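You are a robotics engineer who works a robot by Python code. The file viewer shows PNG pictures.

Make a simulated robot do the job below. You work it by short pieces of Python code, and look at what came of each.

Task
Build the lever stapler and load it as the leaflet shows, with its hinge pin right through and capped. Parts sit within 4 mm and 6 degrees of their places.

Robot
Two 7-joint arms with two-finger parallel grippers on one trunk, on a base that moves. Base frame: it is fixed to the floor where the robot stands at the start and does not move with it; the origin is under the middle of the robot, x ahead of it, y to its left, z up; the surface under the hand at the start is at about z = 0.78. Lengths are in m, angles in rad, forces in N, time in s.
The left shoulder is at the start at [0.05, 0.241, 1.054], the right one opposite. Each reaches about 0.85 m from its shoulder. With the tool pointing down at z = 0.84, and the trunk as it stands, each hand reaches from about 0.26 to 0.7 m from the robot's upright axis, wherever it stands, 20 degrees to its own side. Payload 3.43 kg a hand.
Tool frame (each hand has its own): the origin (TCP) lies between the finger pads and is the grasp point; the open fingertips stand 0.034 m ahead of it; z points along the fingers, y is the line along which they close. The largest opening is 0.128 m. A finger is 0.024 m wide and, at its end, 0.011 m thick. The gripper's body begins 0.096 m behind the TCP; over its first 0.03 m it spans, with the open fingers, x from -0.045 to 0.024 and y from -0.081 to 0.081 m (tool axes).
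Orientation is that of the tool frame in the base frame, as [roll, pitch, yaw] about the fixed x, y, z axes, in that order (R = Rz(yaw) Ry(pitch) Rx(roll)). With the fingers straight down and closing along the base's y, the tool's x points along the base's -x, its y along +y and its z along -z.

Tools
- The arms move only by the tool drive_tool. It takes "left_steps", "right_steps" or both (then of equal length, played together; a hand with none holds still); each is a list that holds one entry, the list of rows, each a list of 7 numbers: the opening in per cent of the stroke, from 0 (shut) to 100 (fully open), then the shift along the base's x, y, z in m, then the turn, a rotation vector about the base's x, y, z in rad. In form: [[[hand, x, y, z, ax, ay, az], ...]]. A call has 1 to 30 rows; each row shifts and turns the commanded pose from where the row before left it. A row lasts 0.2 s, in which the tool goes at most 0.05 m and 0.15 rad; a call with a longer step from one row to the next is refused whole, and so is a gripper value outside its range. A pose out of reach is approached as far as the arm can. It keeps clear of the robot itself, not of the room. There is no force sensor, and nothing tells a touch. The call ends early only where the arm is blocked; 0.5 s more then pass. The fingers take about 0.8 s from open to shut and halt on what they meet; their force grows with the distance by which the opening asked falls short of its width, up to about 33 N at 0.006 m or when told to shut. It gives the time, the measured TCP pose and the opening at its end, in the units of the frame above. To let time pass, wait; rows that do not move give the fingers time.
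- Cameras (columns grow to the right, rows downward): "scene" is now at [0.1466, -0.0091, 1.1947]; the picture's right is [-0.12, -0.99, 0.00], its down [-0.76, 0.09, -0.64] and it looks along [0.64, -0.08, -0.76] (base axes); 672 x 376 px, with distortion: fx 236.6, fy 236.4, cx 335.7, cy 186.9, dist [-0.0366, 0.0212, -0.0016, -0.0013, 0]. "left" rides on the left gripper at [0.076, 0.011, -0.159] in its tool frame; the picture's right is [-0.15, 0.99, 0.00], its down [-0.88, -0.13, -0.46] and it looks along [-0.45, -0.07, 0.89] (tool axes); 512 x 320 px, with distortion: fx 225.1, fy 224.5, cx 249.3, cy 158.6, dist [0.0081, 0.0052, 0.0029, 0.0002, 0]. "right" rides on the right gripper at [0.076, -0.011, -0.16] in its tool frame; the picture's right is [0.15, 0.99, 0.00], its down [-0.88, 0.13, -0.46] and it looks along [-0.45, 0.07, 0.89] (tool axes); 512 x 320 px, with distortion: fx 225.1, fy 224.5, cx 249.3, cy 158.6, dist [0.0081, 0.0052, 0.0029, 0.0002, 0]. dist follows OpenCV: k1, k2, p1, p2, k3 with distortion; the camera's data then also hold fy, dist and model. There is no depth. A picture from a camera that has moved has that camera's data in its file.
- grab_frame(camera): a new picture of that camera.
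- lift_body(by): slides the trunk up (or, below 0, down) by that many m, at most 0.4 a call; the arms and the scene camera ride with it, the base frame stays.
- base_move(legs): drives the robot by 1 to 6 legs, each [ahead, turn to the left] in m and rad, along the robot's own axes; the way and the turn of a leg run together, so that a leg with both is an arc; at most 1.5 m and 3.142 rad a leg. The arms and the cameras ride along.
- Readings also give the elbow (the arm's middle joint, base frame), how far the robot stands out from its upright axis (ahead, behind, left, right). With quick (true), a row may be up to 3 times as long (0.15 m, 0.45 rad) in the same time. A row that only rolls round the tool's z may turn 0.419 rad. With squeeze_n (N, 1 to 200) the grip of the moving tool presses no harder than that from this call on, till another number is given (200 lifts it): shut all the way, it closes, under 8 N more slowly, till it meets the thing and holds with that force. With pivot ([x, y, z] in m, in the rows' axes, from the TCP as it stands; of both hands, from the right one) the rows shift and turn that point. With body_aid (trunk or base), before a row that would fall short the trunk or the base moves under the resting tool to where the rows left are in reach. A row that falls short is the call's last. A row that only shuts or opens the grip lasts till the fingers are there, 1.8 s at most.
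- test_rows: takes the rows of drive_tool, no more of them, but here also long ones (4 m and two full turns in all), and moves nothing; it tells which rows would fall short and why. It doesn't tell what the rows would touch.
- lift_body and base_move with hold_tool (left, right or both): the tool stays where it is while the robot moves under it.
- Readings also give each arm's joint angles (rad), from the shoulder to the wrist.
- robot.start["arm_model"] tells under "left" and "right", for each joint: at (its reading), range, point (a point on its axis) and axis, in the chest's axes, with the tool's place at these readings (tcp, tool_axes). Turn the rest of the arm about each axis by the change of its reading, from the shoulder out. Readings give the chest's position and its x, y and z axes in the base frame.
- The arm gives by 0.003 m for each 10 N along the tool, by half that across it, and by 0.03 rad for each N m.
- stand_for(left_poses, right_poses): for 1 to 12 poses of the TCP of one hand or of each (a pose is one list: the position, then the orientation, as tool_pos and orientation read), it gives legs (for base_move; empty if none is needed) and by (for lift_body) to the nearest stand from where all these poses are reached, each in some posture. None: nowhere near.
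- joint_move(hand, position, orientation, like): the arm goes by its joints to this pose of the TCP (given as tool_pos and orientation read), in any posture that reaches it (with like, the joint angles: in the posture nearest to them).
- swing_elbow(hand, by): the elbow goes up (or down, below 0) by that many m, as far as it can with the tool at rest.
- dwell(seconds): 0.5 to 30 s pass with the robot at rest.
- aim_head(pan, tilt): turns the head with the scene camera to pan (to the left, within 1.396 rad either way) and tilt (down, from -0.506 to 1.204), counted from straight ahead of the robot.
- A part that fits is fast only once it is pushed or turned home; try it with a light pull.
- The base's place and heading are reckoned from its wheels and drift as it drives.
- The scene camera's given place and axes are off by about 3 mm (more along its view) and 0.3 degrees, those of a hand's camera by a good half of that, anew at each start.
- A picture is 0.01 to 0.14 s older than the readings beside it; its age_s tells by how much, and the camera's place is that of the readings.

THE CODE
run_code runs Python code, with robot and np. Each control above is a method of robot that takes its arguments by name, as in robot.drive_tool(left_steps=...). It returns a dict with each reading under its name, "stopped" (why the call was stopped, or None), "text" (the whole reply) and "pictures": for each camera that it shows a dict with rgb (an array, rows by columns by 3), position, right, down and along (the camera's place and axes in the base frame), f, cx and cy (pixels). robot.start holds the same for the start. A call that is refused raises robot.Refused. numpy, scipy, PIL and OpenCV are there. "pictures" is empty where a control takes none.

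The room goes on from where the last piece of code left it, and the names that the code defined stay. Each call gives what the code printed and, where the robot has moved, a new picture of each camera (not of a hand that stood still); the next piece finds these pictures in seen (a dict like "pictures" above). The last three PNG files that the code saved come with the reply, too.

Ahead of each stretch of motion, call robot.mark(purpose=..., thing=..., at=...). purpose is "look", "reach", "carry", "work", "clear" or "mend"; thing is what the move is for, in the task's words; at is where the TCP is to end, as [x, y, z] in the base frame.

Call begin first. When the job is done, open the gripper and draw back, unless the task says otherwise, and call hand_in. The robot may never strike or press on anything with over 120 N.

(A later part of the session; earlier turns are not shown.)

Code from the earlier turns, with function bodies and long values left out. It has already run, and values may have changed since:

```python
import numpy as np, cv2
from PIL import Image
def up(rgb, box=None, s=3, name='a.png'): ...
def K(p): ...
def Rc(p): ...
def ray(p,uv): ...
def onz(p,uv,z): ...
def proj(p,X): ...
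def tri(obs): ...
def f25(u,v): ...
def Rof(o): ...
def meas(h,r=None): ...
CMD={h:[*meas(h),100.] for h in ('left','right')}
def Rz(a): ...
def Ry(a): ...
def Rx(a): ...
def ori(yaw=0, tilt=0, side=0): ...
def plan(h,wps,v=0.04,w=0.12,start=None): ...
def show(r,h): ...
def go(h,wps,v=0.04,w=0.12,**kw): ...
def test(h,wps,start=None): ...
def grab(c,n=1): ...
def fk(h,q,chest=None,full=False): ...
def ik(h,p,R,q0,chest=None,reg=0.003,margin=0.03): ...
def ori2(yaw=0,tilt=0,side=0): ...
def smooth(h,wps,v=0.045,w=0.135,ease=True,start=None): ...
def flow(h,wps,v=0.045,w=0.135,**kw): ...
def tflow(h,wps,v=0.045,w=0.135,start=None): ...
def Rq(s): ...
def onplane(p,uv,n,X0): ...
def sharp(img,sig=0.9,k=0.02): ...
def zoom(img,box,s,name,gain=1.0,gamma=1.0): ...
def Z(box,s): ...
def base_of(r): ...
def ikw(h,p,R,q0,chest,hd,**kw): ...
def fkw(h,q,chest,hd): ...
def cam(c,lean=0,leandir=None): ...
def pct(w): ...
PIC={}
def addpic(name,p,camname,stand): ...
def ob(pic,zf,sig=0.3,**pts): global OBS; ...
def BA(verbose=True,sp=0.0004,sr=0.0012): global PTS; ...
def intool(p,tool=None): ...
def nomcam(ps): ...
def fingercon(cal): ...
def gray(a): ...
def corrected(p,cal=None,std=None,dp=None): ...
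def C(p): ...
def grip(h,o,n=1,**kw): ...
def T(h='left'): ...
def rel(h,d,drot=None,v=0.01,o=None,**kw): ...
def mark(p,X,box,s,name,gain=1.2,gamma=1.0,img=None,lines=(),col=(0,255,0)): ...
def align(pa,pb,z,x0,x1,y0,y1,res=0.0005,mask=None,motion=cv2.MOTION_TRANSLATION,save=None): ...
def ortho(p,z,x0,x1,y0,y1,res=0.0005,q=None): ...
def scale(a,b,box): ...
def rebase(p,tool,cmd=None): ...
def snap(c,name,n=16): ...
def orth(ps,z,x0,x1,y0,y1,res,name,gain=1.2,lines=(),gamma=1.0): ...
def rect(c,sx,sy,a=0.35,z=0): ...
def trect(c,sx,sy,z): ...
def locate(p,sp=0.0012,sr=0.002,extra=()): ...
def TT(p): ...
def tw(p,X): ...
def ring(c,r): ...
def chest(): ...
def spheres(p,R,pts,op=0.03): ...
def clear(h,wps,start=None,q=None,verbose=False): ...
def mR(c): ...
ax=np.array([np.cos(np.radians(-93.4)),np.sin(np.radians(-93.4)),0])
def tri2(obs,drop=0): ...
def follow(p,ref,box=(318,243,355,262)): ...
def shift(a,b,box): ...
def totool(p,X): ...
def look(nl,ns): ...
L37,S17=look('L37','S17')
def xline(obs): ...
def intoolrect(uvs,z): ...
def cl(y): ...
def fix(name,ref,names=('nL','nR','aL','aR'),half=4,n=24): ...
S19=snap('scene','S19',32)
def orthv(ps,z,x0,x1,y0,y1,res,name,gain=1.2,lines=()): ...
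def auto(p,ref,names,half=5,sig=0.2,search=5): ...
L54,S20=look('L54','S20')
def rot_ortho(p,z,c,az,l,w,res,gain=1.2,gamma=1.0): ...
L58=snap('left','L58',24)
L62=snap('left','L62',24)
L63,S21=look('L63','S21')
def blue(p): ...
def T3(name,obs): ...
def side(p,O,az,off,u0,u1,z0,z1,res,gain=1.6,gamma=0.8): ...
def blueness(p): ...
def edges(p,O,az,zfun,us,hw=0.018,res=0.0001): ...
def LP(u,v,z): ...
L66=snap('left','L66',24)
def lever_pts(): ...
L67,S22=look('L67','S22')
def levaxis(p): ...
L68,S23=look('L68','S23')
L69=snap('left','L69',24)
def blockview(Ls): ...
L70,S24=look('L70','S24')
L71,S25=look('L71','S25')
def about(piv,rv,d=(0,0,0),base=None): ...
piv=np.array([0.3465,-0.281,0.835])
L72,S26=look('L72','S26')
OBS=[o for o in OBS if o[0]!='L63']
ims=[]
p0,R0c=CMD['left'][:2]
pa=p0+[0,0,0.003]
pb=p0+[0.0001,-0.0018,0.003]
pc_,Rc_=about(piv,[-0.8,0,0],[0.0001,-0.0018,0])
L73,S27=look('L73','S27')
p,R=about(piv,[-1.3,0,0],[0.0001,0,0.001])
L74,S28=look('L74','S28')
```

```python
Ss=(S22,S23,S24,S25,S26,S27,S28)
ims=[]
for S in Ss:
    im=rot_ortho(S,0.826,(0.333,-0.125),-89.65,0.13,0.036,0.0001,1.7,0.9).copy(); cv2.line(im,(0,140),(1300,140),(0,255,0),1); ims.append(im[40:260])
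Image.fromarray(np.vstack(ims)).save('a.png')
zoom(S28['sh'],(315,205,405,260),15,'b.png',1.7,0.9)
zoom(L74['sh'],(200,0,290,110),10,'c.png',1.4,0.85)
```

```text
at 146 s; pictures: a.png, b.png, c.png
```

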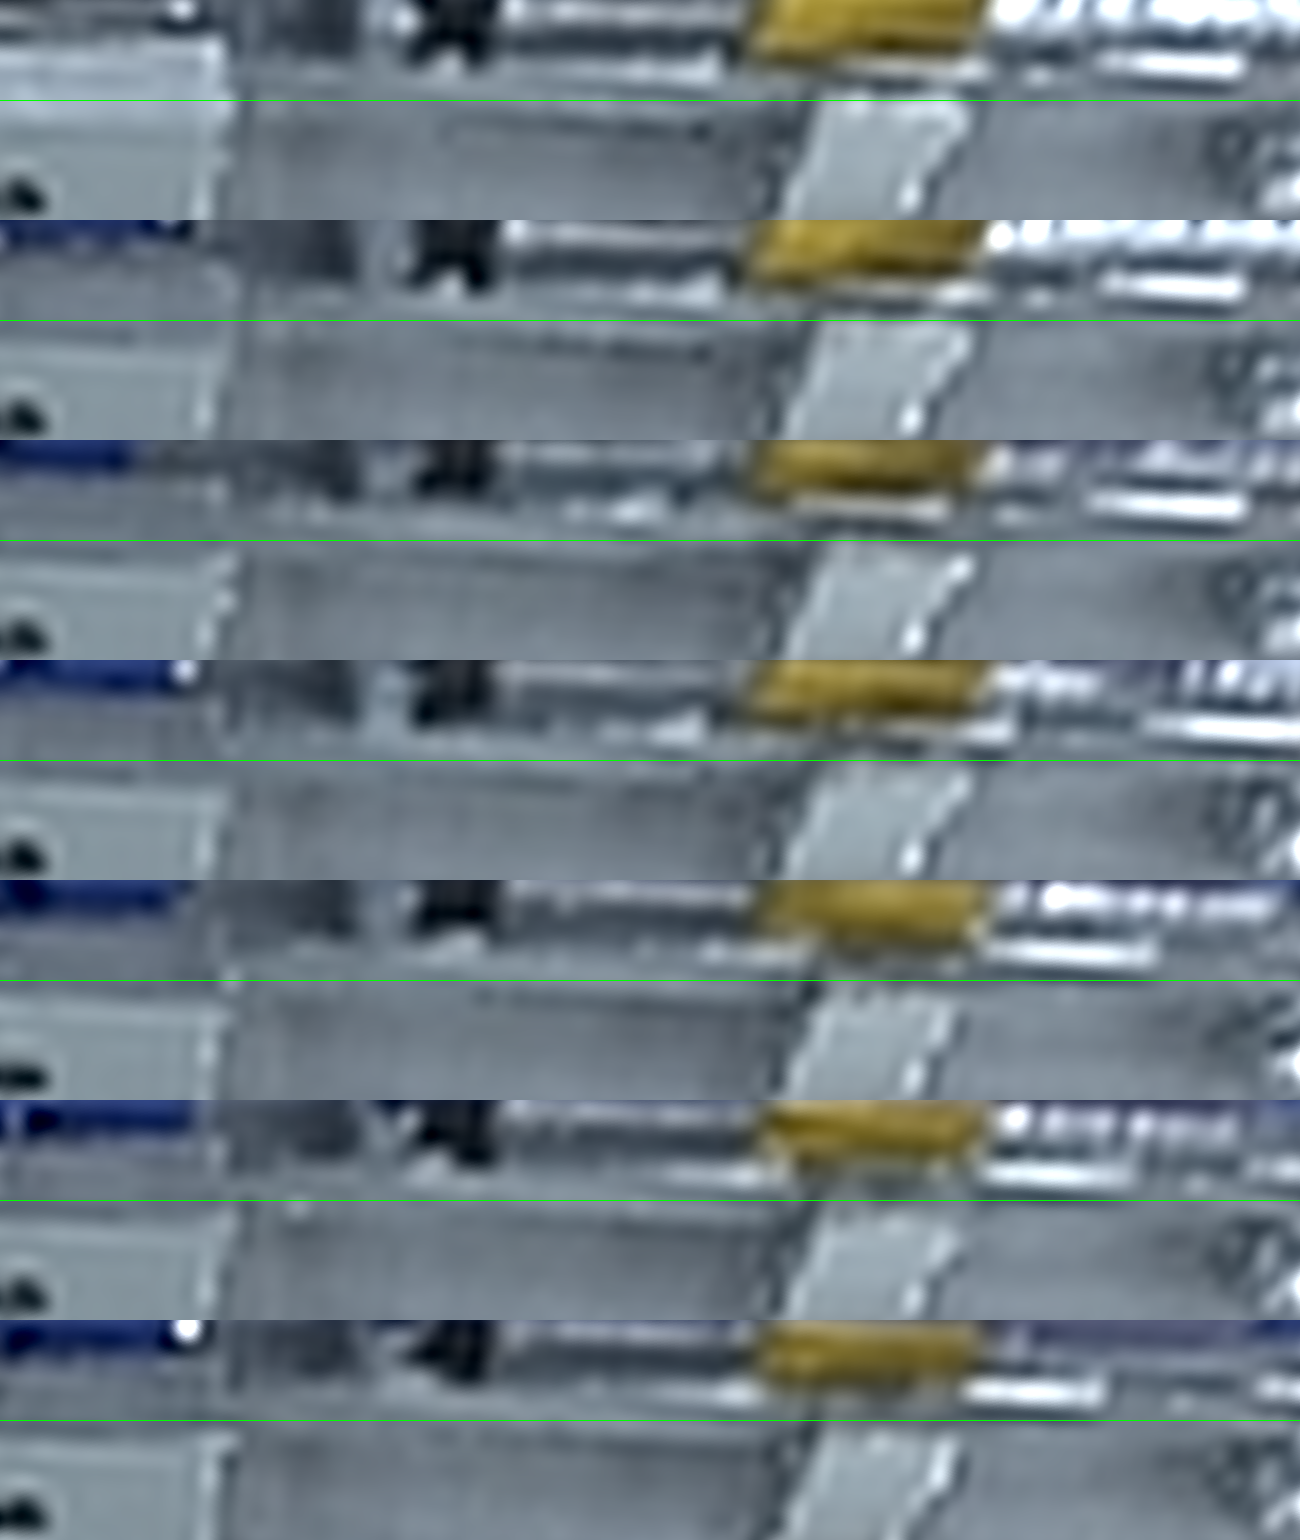

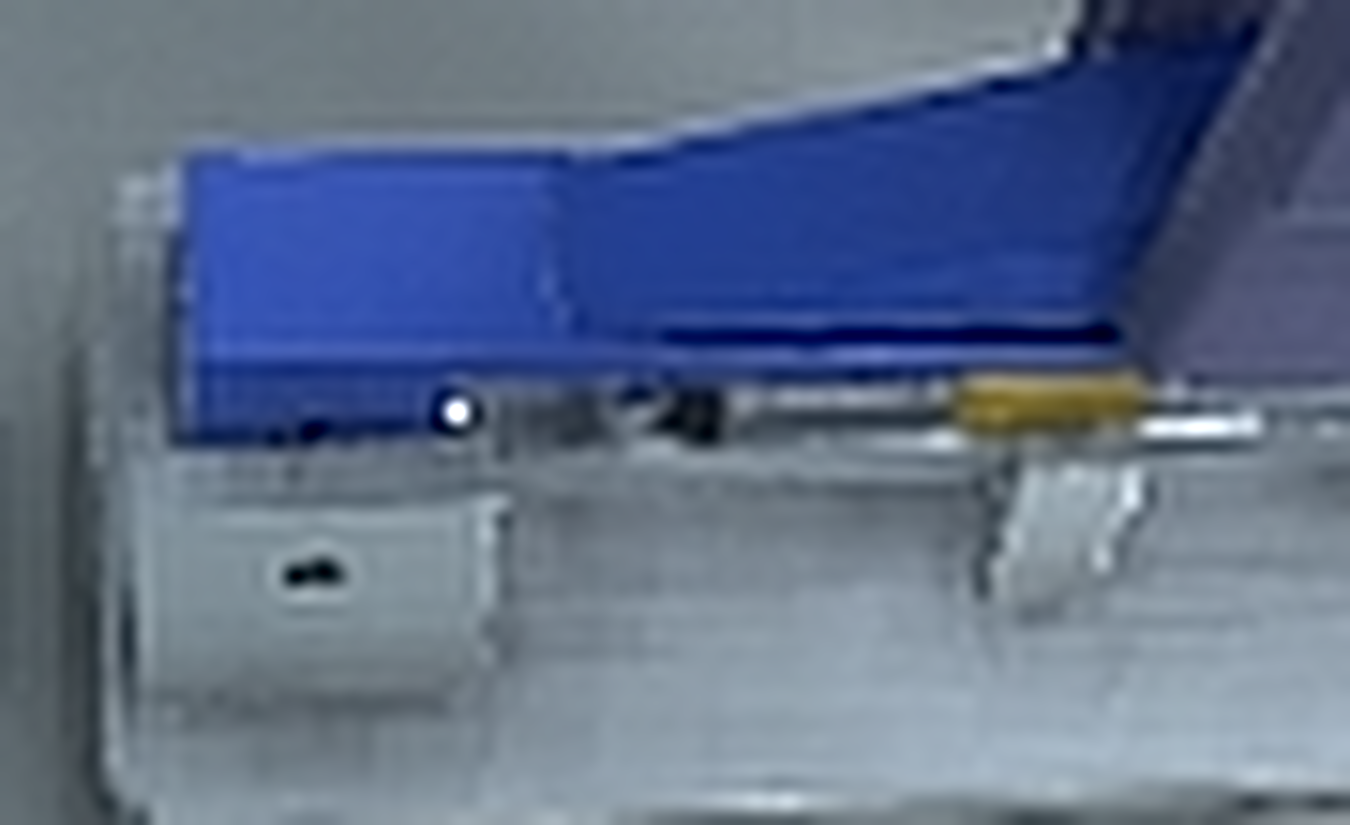

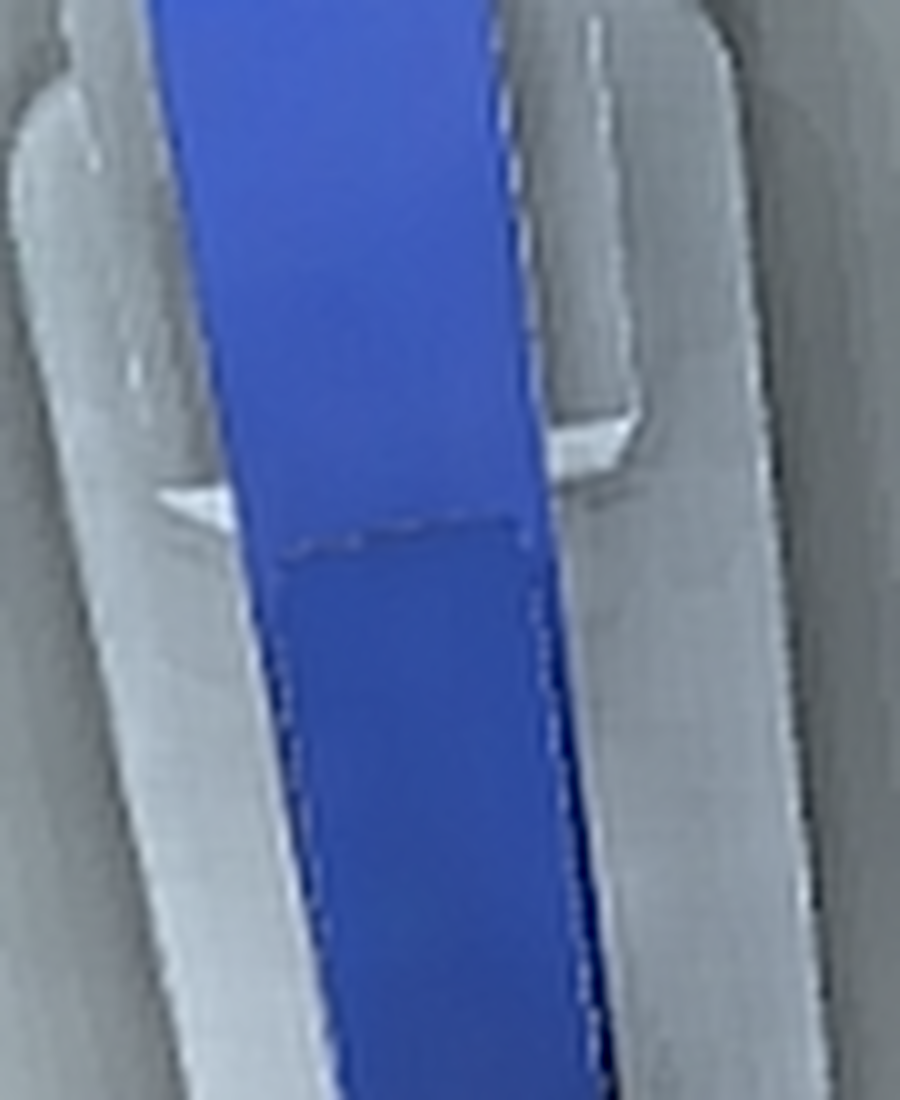

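```python
for L,zt,pit in ((L68,0.8699,0.004),(L69,0.8675,0.01),(L70,0.868,0.08),(L71,0.8698,0.08),(L72,0.8672,0.065),(L73,0.8646,0.055),(L74,0.8646,0.06)):
    e=edges(L,(0.3454,-0.048),-89.65,lambda U:zt-U*pit,np.array([0.008,0.014,0.02,0.026,0.04,0.046])); 
    print(L['name'],'near',np.round(e[:,1]*1000,1),'far',np.round(e[:,2]*1000,1),'centre',np.round((e[:,1]+e[:,2]).mean()*500,2),'cam x',round(C(L)['position'][0],4), 'roll',np.round(np.degrees(np.arcsin(TT(L)[1][2,1])),2))
print('grasp roll',np.degrees(np.arcsin(TT(L66)[1][2,1])))
# magazine lugs and block walls in the earlier top views
for L in (L58,L62,L63):
    for z,nm in((0.8425,'lug'),(0.8463,'wall')):
        im=gray(rot_ortho(L,z,(0.3454,-0.061),-89.65,0.018,0.05,0.0001,1.0)); pr=im.mean(1); g=np.gradient(cv2.GaussianBlur(pr[:,None].astype(np.float32),(0,0),2)[:,0]); v=-(np.arange(len(pr))*0.1-25)
        pk=[i for i in range(2,len(g)-2) if abs(g[i])>1.6 and abs(g[i])==np.abs(g[max(0,i-5):i+6]).max()]
        print(L['name'],nm,[(round(v[i],1),int(np.sign(g[i]))) for i in pk])
a=zoom(L63['sh'],(418,0,458,40),20,'a.png',1.7,0.8); b=zoom(S20['sh'],(314,150,336,172),36.36,'a.png',1.7,0.8); Image.fromarray(np.hstack([a,b[:800]])).save('a.png')
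```

```text
L68 near [-12.  -12.1 -12.  -12.  -12.  -11.9] far [13.8 13.8 13.8 13.9 13.8 14. ] centre 0.92 cam x 0.3573 roll -0.3
L69 near [-13.1 -13.1 -13.1 -13.  -13.1 -12.9] far [12.6 12.7 12.7 12.7 12.8 13. ] centre -0.15 cam x 0.3558 roll -0.16
L70 near [-11.7 -11.7 -11.7 -11.6 -11.8 -11.4] far [14.1 14.1 14.1 14.2 14.2 14.2] centre 1.25 cam x 0.357 roll -0.15
L71 near [-12.9 -12.9 -13.  -12.9 -13.  -12.9] far [13.1 13.1 13.  13.  12.9 13.1] centre 0.05 cam x 0.3561 roll -0.24
L72 near [-13.1 -13.  -13.2 -13.1 -13.3 -13.2] far [12.7 12.7 12.6 12.6 12.6 12.6] centre -0.26 cam x 0.3545 roll 0.06
L73 near [-12.9 -12.8 -12.9 -12.9 -13.  -13.1] far [12.9 12.8 12.8 12.8 12.7 12.8] centre -0.07 cam x 0.3549 roll -0.02
L74 near [-13.  -12.9 -13.  -13.1 -13.1 -13.1] far [12.8 12.9 12.8 12.8 12.8 12.9] centre -0.1 cam x 0.3543 roll 0.12
grasp roll 0.0652109968371341
L58 lug [(np.float64(23.0), -1), (np.float64(21.8), 1), (np.float64(13.2), -1), (np.float64(10.0), -1), (np.float64(8.3), 1), (np.float64(6.5), -1), (np.float64(-5.7), 1), (np.float64(-7.2), 1), (np.float64(-8.5), -1), (np.float64(-11.4), 1), (np.float64(-14.0), 1), (np.float64(-15.2), -1), (np.float64(-21.8), -1)]
L58 wall [(np.float64(22.7), -1), (np.float64(21.5), 1), (np.float64(13.2), -1), (np.float64(10.0), -1), (np.float64(8.3), 1), (np.float64(6.6), -1), (np.float64(-5.4), 1), (np.float64(-6.9), 1), (np.float64(-8.1), -1), (np.float64(-11.0), 1), (np.float64(-13.6), 1), (np.float64(-21.3), -1)]
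L62 lug [(np.float64(21.6), 1), (np.float64(13.0), -1), (np.float64(9.8), -1), (np.float64(8.1), 1), (np.float64(6.4), -1), (np.float64(-3.3), -1), (np.float64(-5.7), 1), (np.float64(-7.3), 1), (np.float64(-8.7), -1), (np.float64(-11.6), 1), (np.float64(-14.3), 1), (np.float64(-22.3), -1)]
L62 wall [(np.float64(22.5), -1), (np.float64(21.4), 1), (np.float64(12.9), -1), (np.float64(9.7), -1), (np.float64(8.1), 1), (np.float64(6.4), -1), (np.float64(-3.0), -1), (np.float64(-5.4), 1), (np.float64(-6.9), 1), (np.float64(-8.3), -1), (np.float64(-11.1), 1), (np.float64(-13.8), 1), (np.float64(-21.6), -1)]
L63 lug [(np.float64(21.8), 1), (np.float64(13.4), -1), (np.float64(10.3), -1), (np.float64(8.4), 1), (np.float64(6.6), -1), (np.float64(-1.7), -1), (np.float64(-5.5), 1), (np.float64(-7.1), 1), (np.float64(-8.5), -1), (np.float64(-11.4), 1), (np.float64(-12.6), -1), (np.float64(-14.0), 1), (np.float64(-15.3), -1), (np.float64(-21.9), -1)]
L63 wall [(np.float64(23.0), -1), (np.float64(21.6), 1), (np.float64(13.4), -1), (np.float64(10.3), -1), (np.float64(8.5), 1), (np.float64(6.7), -1), (np.float64(-1.5), -1), (np.float64(-5.2), 1), (np.float64(-6.8), 1), (np.float64(-8.1), -1), (np.float64(-11.0), 1), (np.float64(-12.2), -1), (np.float64(-13.5), 1), (np.float64(-14.9), -1), (np.float64(-21.3), -1)]
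at 146 s; pictures: a.png
```

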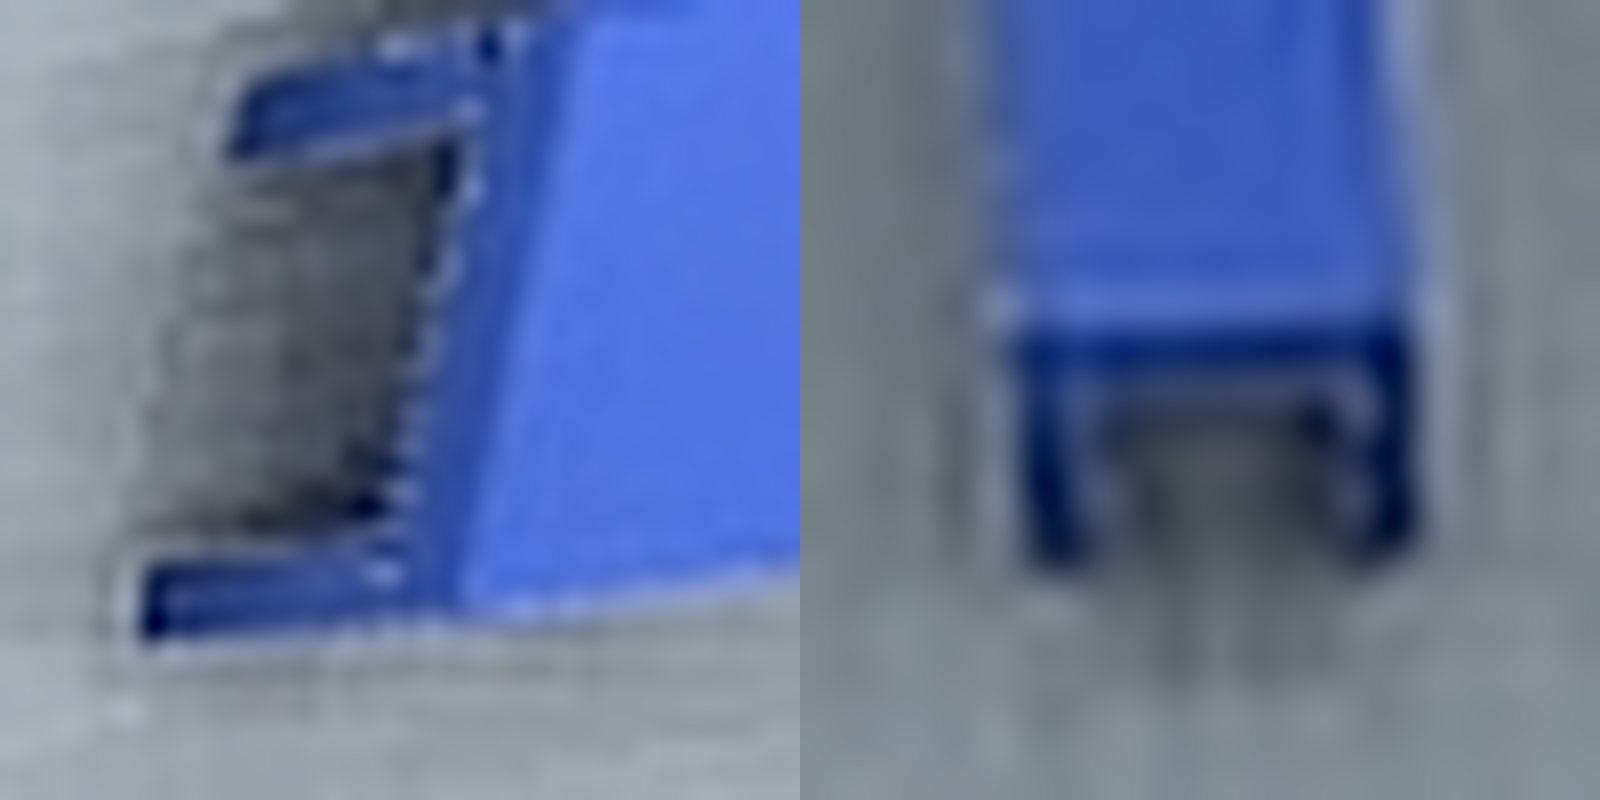

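```python
import matplotlib; matplotlib.use('Agg'); import matplotlib.pyplot as plt
fig,ax=plt.subplots(2,4,figsize=(16,9))
for k,(y0,y1) in enumerate([(-0.084,-0.094),(-0.10,-0.108),(-0.11,-0.12),(-0.12,-0.132),(-0.137,-0.152),(-0.162,-0.185),(-0.185,-0.21),(-0.21,-0.235)]):
    for nm,S in (('S21',S21),('S22',S22),('S23',S23),('S25',S25),('S27',S27),('S28',S28)):
        xs=np.arange(0.326,0.346,0.0001); Y,X=np.meshgrid(np.arange(y1,y0,0.0005),xs)
        uv=proj(C(S),np.c_[X.ravel(),Y.ravel(),np.full(X.size,0.830)]).reshape(*X.shape,2).astype(np.float32)
        pr=cv2.remap(gray(S['sh']).astype(np.float32),uv[...,0],uv[...,1],cv2.INTER_CUBIC).mean(1)
        ax.flat[k].plot(xs*1000,pr,label=nm,ls='--' if nm in('S21','S22','S23') else '-')
    ax.flat[k].set_title(str((y0,y1))); ax.flat[k].grid()
ax.flat[0].legend(); plt.tight_layout(); plt.savefig('a.png',dpi=95); plt.close()
```

```text
Traceback (most recent call last):
  File "code153", line 1, in <module>
    import matplotlib; matplotlib.use('Agg'); import matplotlib.pyplot as plt
    ^^^^^^^^^^^^^^^^^
ModuleNotFoundError: No module named 'matplotlib'
at 146 s; pictures: none, as the robot has not moved
```

```python
cols=[(0,0,0),(0,0,255),(0,160,255),(0,170,0),(255,140,0),(255,0,0)]
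tiles=[]
for k,(y0,y1) in enumerate([(-0.084,-0.094),(-0.10,-0.108),(-0.11,-0.12),(-0.12,-0.132),(-0.137,-0.152),(-0.162,-0.185),(-0.185,-0.21),(-0.21,-0.235)]):
    im=np.full((450,400,3),255,np.uint8)
    for g in range(0,400,20): cv2.line(im,(g,0),(g,450),(225,225,225) if (g//20+326)%5 else (160,160,160),1)
    for c,(nm,S) in zip(cols,(('S21',S21),('S22',S22),('S23',S23),('S25',S25),('S27',S27),('S28',S28))):
        xs=np.arange(0.326,0.346,0.0001); Y,X=np.meshgrid(np.arange(y1,y0,0.0005),xs)
        uv=proj(C(S),np.c_[X.ravel(),Y.ravel(),np.full(X.size,0.830)]).reshape(*X.shape,2).astype(np.float32)
        pr=cv2.remap(gray(S['sh']).astype(np.float32),uv[...,0],uv[...,1],cv2.INTER_CUBIC).mean(1)
        sc=3.2 if k<5 else 1.8
        cv2.polylines(im,[np.c_[np.arange(len(pr))*2,449-pr*sc].astype(np.int32)],False,c,1,cv2.LINE_AA)
    cv2.putText(im,str((y0,y1)),(5,20),0,0.6,(0,0,0)); tiles.append(im)
Image.fromarray(np.vstack([np.hstack(tiles[:4]),np.hstack(tiles[4:])])).save('a.png')
```

```text
at 146 s; pictures: a.png
```

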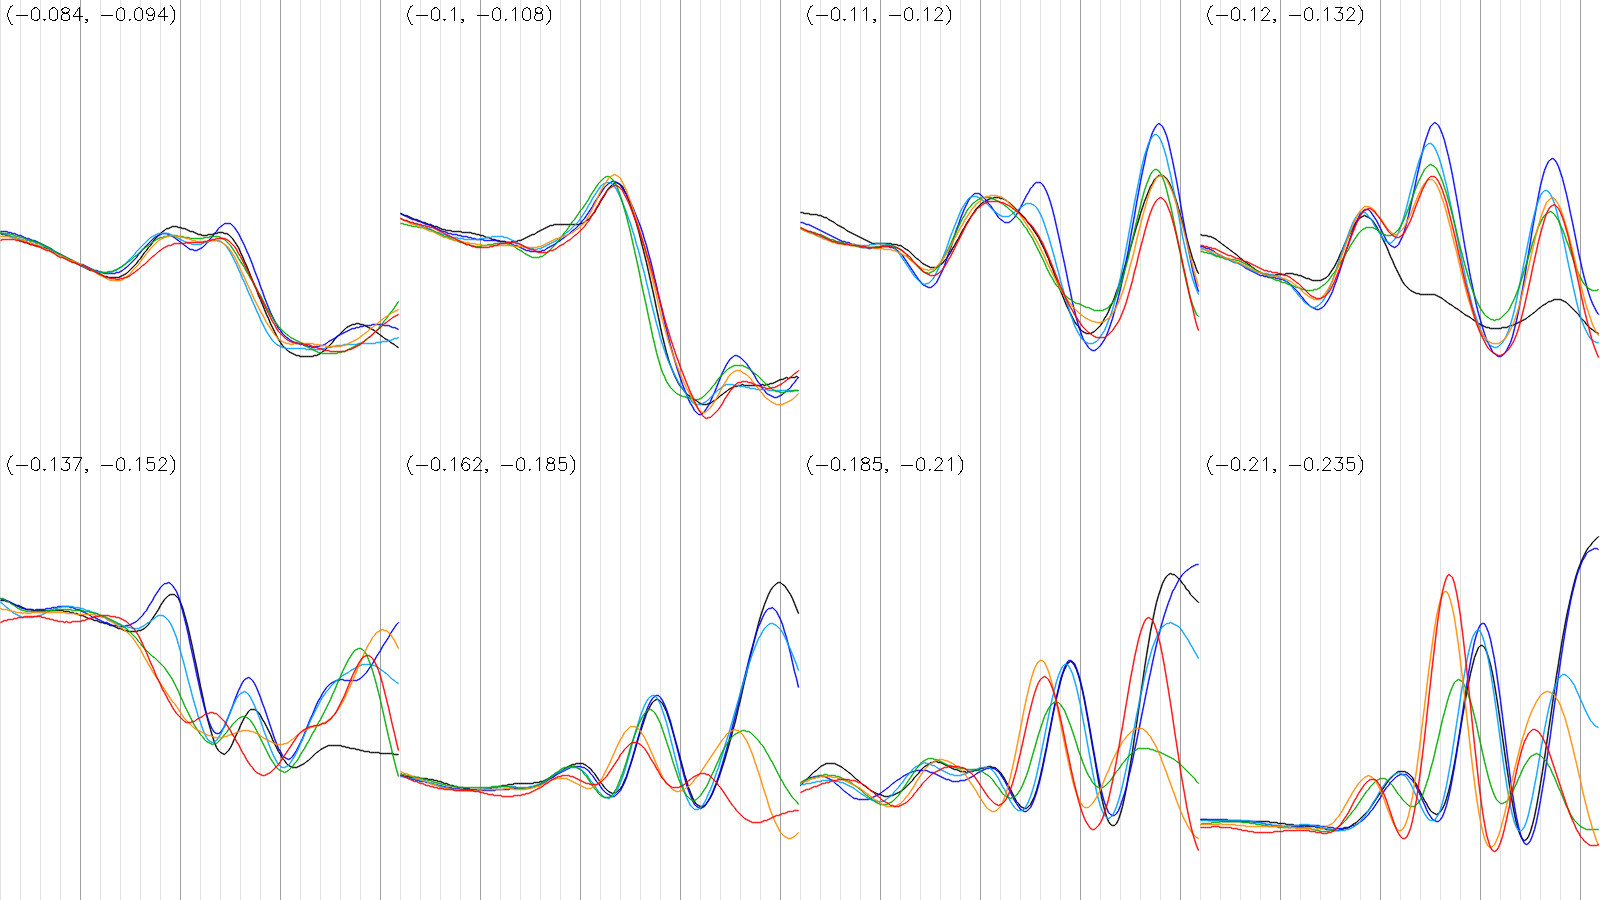

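```python
p0,R0c=CMD['left'][:2]
pa=p0+[0,-0.0004,0.002]
pb,Rb=about(np.array([0.3446,-0.061,0.85]),[0,0,0.5],[0.0005,-0.0012,0.002])
print(pb-p0)
go('left',[(pa,None,None,0.002),(pb,Rb,None,0.0012)],w=0.006)
L75,S29=look('L75','S29'); auto(L75,L74,('lfc','blk_fn','blk_ff'),half=5); locate(L75)
def levlat(L,zt,pit):
    e=edges(L,(0.3454,-0.048),-89.65,lambda U:zt-U*pit,np.array([0.010,0.016,0.022,0.028,0.04,0.046])); print('lever centre',np.round((e[:,1]+e[:,2])*500,2),'width',np.round((e[:,2]-e[:,1]).mean()*1000,2))
levlat(L75,0.8656,0.055)
def magprof(Ss):
    tiles=[]
    for k,(y0,y1) in enumerate([(-0.084,-0.094),(-0.10,-0.108),(-0.11,-0.12),(-0.12,-0.132),(-0.137,-0.152),(-0.162,-0.185),(-0.185,-0.21),(-0.21,-0.235)]):
        im=np.full((300,400,3),255,np.uint8)
        for g in range(0,400,20): cv2.line(im,(g,0),(g,450),(225,225,225) if (g//20+326)%5 else (160,160,160),1)
        for c,S in zip([(0,0,255),(0,170,0),(255,0,0)],Ss):
            xs=np.arange(0.326,0.346,0.0001); Y,X=np.meshgrid(np.arange(y1,y0,0.0005),xs)
            uv=proj(C(S),np.c_[X.ravel(),Y.ravel(),np.full(X.size,0.830)]).reshape(*X.shape,2).astype(np.float32)
            pr=cv2.remap(gray(S['sh']).astype(np.float32),uv[...,0],uv[...,1],cv2.INTER_CUBIC).mean(1)
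            cv2.polylines(im,[np.c_[np.arange(len(pr))*2,299-pr*(2.8 if k<5 else 1.5)].astype(np.int32)],False,c,1,cv2.LINE_AA)
        cv2.putText(im,str((y0,y1)),(5,20),0,0.6,(0,0,0)); tiles.append(im)
    Image.fromarray(np.vstack([np.hstack(tiles[:4]),np.hstack(tiles[4:])])).save('a.png')
magprof((S23,S28,S29))
def sv(*Ss): Image.fromarray(np.vstack([side(S,[0.3456,-0.04],-89.45,-0.0127,-0.01,0.26,0.80,0.90,0.0002,1.4,0.9) for S in Ss])).save('b.png')
sv(S28,S29)
```

```text
[ 0.0014 -0.0012  0.002 ]
left t 147.3 pos [ 0.3475 -0.1626  0.8992] err(mm) [ 1.5 -0.3 -1.8] rot err(deg) [ 0.52  0.24 -0.27] open 0.0212 stopped None
  joints [1.751, 0.377, -1.508, 1.897, -1.319, 1.707, -2.567] elbow [0.4877, 0.0832, 1.1131] chest [0.0203, -0.0055, 1.0567]
L75 dp [-0.42  0.83  0.39] [ 0.06 -0.01  0.05] res [[0.05, -0.16], [-0.12, -0.11], [0.07, 0.21]]
  true TCP [ 0.3465 -0.1616  0.9001] cmd [ 0.346  -0.1623  0.901 ] t2 [ 0.3478 -0.162   0.8998]
lever centre [-0.25 -0.15 -0.15 -0.15 -0.1  -0.  ] width 25.77
at 147 s; pictures: scene, a.png, b.png
```

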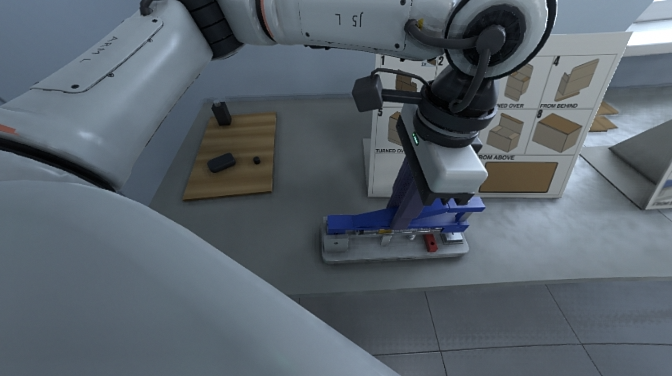

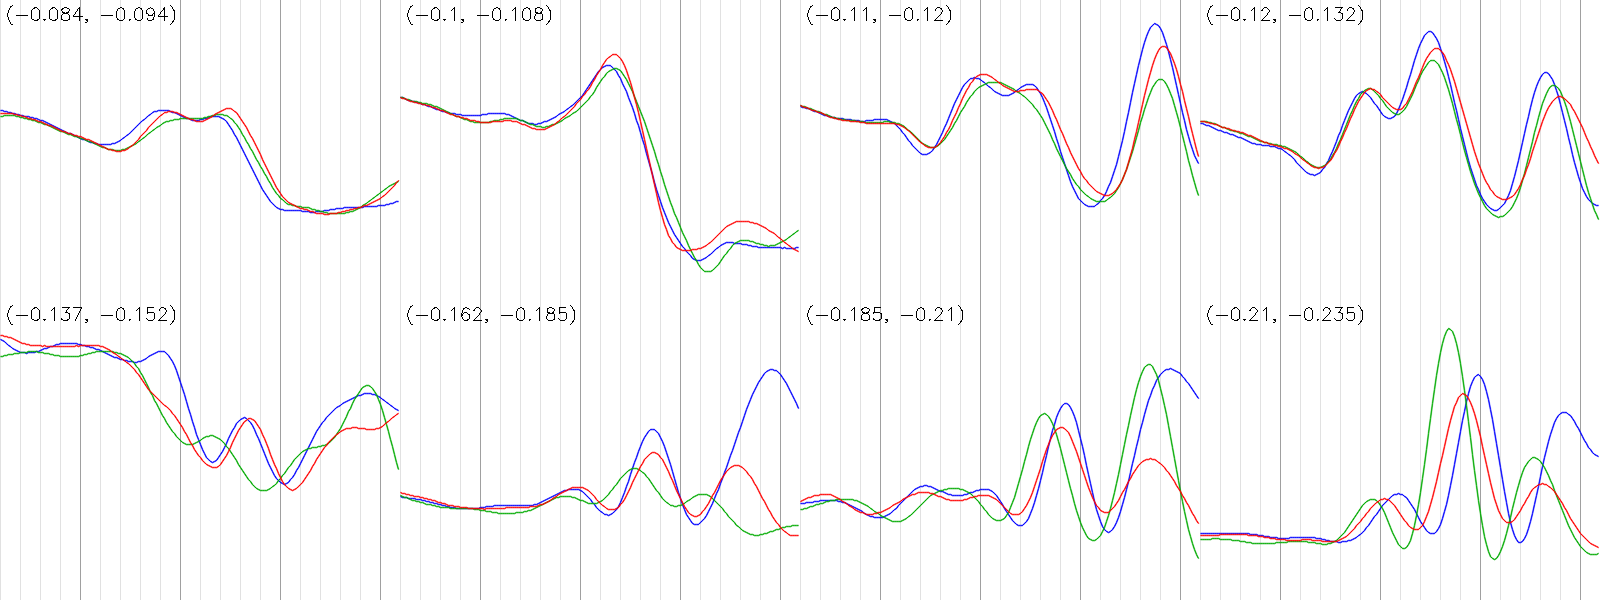

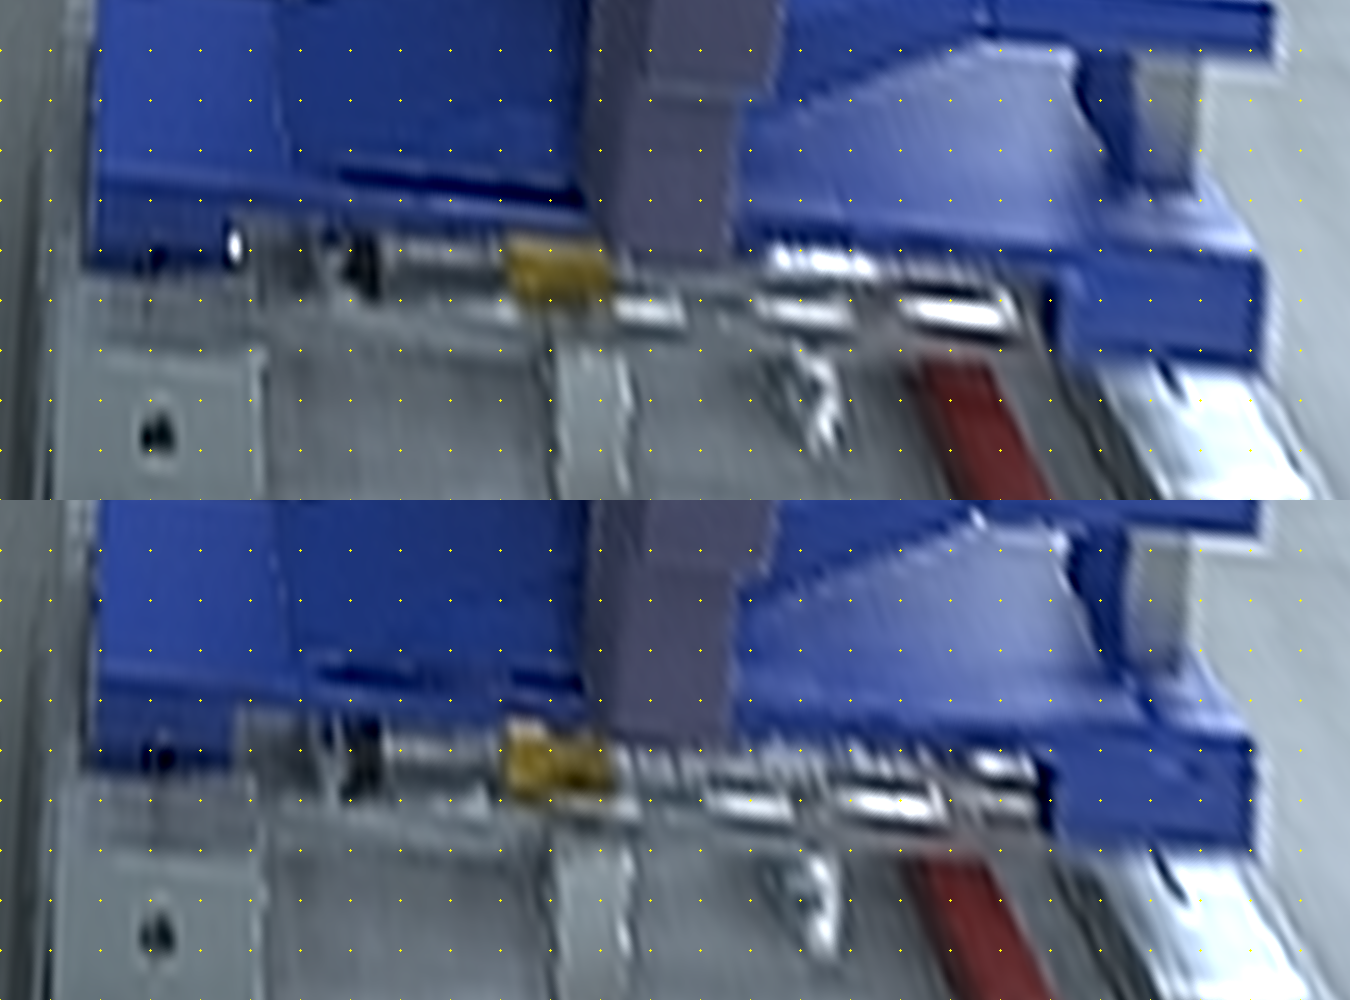

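```python
p0,R0c=CMD['left'][:2]
go('left',[(p0+[0.0002,-0.0002,0.001],None,None,0.002),(p0+[0.001,-0.0004,0.001],None,None,0.001)])
L76,S30=look('L76','S30'); auto(L76,L74,('lfc','blk_fn','blk_ff'),half=5); locate(L76)
levlat(L76,0.8662,0.055); magprof((S23,S29,S30)); sv(S29,S30)
```

```text
left t 148.0 pos [ 0.3487 -0.161   0.9013] err(mm) [ 1.7  1.7 -0.7] rot err(deg) [-0.05  0.34 -0.21] open 0.0212 stopped None
  joints [1.751, 0.382, -1.506, 1.901, -1.323, 1.702, -2.569] elbow [0.4886, 0.0832, 1.108] chest [0.0204, -0.0057, 1.0567]
L76 dp [-1.7  -1.55  0.79] [0.07 0.06 0.07] res [[-0.08, -0.19], [-0.35, 0.03], [0.37, 0.15]]
  true TCP [ 0.347  -0.1625  0.9021] cmd [ 0.347  -0.1627  0.902 ] t2 [ 0.3487 -0.1627  0.8997]
lever centre [0.25 0.4  0.35 0.4  0.35 0.45] width 25.9
at 148 s; pictures: scene, a.png, b.png
```

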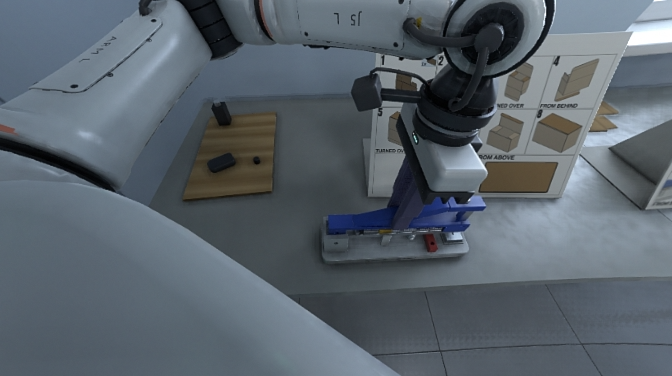

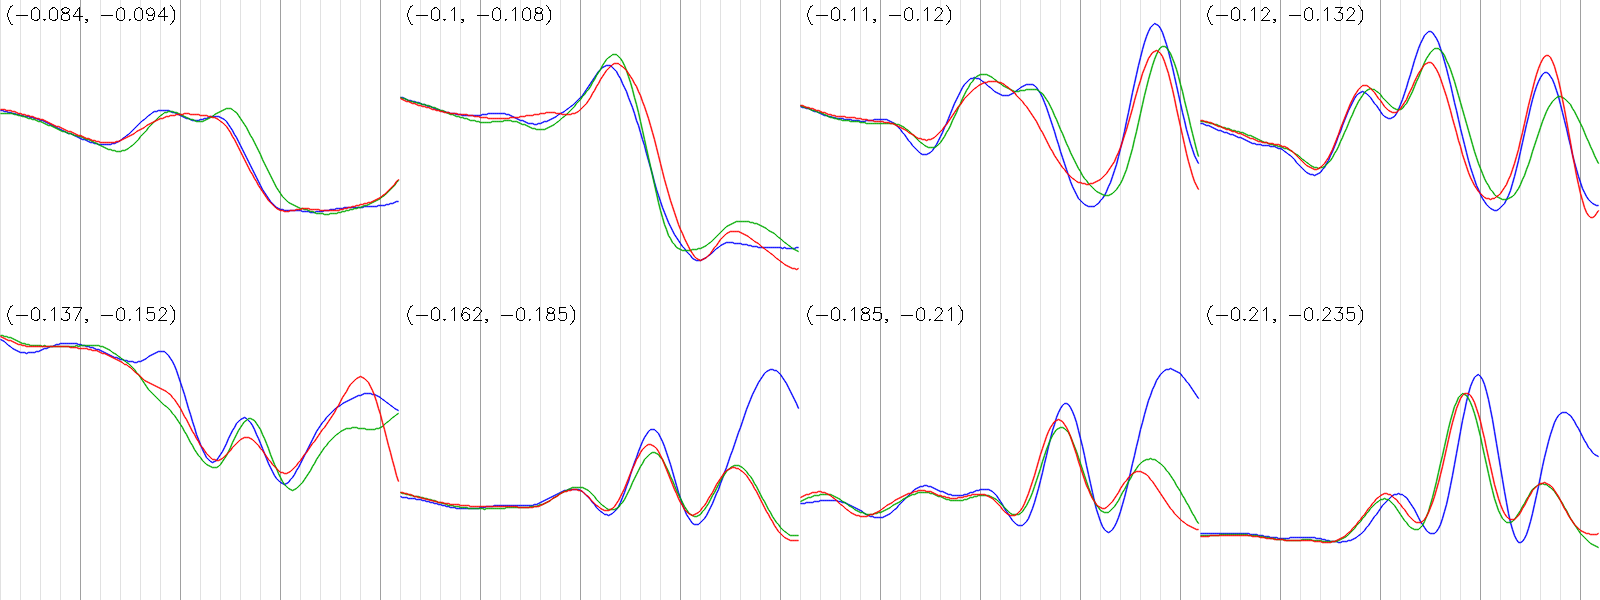

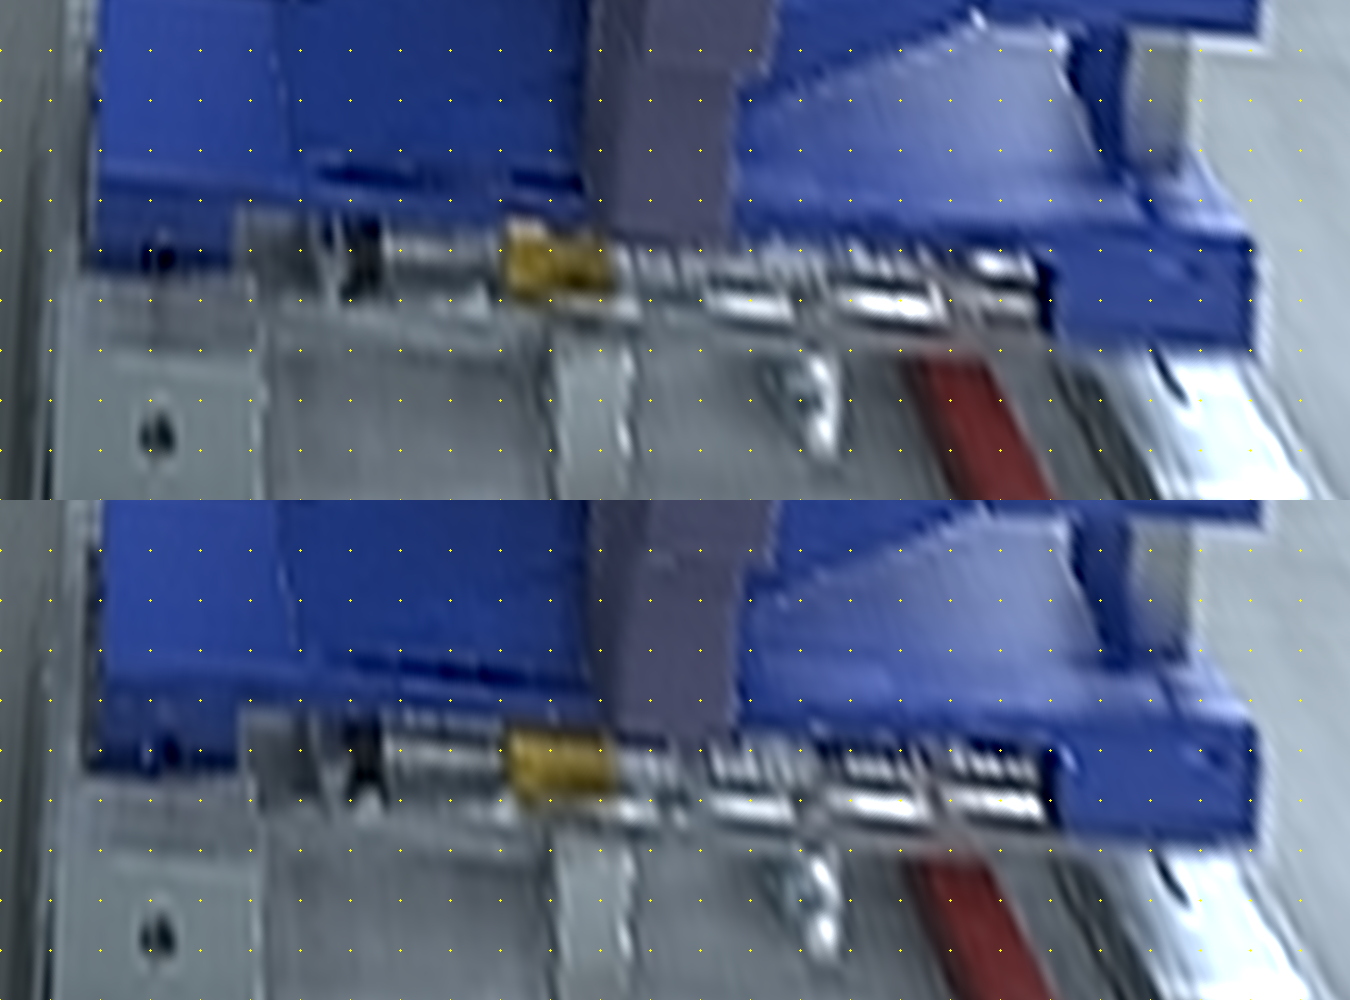

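```python
p,R=about(piv,[-0.8,0,0],[0,0,-0.0018]); print(p-CMD['left'][0])
go('left',[(p,R,None,0.0015)],w=0.008)
L77,S31=look('L77','S31'); auto(L77,L76,('lfc','blk_fn','blk_ff'),half=5); locate(L77)
levlat(L77,0.862,0.04); magprof((S23,S30,S31)); sv(S30,S31)
```

```text
[ 0.      0.0009 -0.0035]
left t 149.0 pos [ 0.3478 -0.1613  0.9008] err(mm) [0.8 0.5 2.3] rot err(deg) [ 0.7  -0.07 -0.35] open 0.0216 stopped None
  joints [1.751, 0.384, -1.508, 1.909, -1.328, 1.7, -2.562] elbow [0.4895, 0.0862, 1.1098] chest [0.0202, -0.0057, 1.0568]
L77 dp [-1.04 -0.14  1.3 ] [ 0.04 -0.03  0.06] res [[0.09, -0.08], [-0.14, -0.0], [0.05, 0.08]]
  true TCP [ 0.3465 -0.1617  0.9006] cmd [ 0.347  -0.1618  0.8985] t2 [ 0.3478 -0.1615  0.8997]
lever centre [-0.05 -0.   -0.    0.05  0.05  0.05] width 26.23
at 149 s; pictures: scene, a.png, b.png
```

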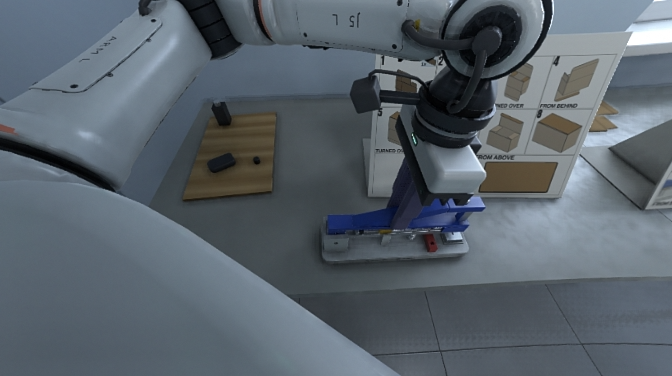

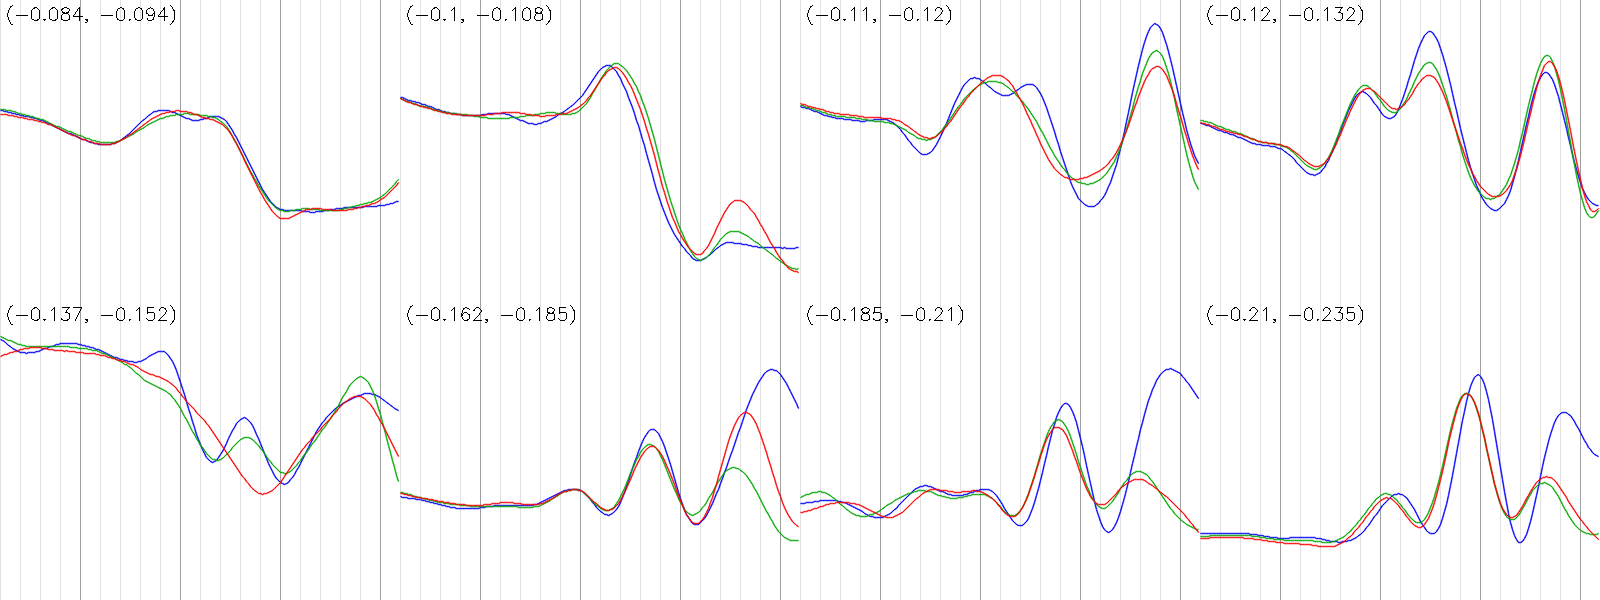

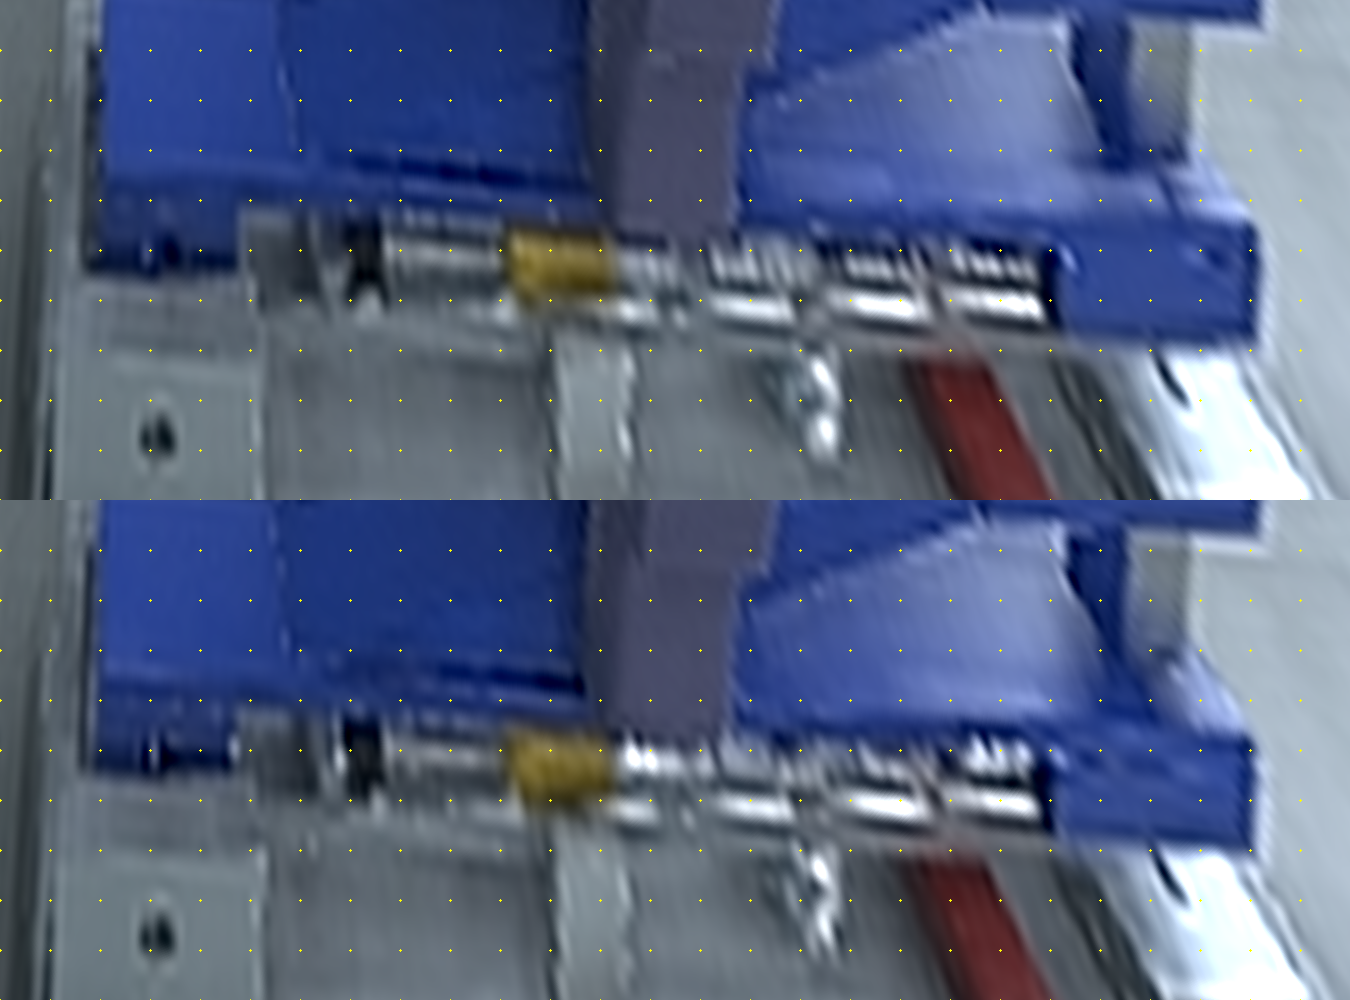

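```python
z17=Z((315,208),14)
for S,dv in((S17,0),(S19,518),(S20,1036)):
    pass
print('far lug top',onplane(C(S20),z17(380,1253-1036),[1,0,0],[0.3529,0,0]),onplane(C(S19),z17(380,737-518),[1,0,0],[0.3529,0,0]))
print('near lug top',onplane(C(S20),z17(330,1366-1036),[1,0,0],[0.3377,0,0]),onplane(C(S19),z17(330,853-518),[1,0,0],[0.3377,0,0]))
print('far lug hole',onplane(C(S20),z17(296,1305-1036),[1,0,0],[0.3521,0,0]))
print('block hole',onplane(C(S20),z17(294,1514-1036),[1,0,0],[0.3240,0,0]))
for n in ['L28','L29','L30','L31','L32','L33','L34']: print(n,np.round(C(PIC[n])['position'],3))
ims=[zoom(PIC[n]['sh'],(236,150,296,210),9,'a.png',1.6,0.85) for n in ['L28','L29','L30','L32','L33','L34']]
Image.fromarray(np.vstack([np.hstack(ims[:3]),np.hstack(ims[3:])])).save('a.png')
ims=[zoom(PIC[n]['sh'],(330,150,480,260),5,'b.png',1.6,0.85) for n in ['S12','S13','S14','S15']]
Image.fromarray(np.vstack([np.hstack(ims[:2]),np.hstack(ims[2:])])).save('b.png')
```

```text
far lug top [ 0.3529 -0.0728  0.8413] [ 0.3529 -0.0729  0.8414]
near lug top [ 0.3377 -0.066   0.8421] [ 0.3377 -0.0661  0.8414]
far lug hole [ 0.3521 -0.0626  0.8309]
block hole [ 0.324  -0.0611  0.8319]
L28 [0.745 0.001 0.997]
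L29 [ 0.746 -0.045  0.934]
L30 [ 0.745 -0.046  0.933]
L31 [ 0.746 -0.026  0.973]
L32 [ 0.341 -0.365  1.007]
L33 [ 0.336 -0.358  0.985]
L34 [ 0.338 -0.359  0.98 ]
at 149 s; pictures: a.png, b.png
```

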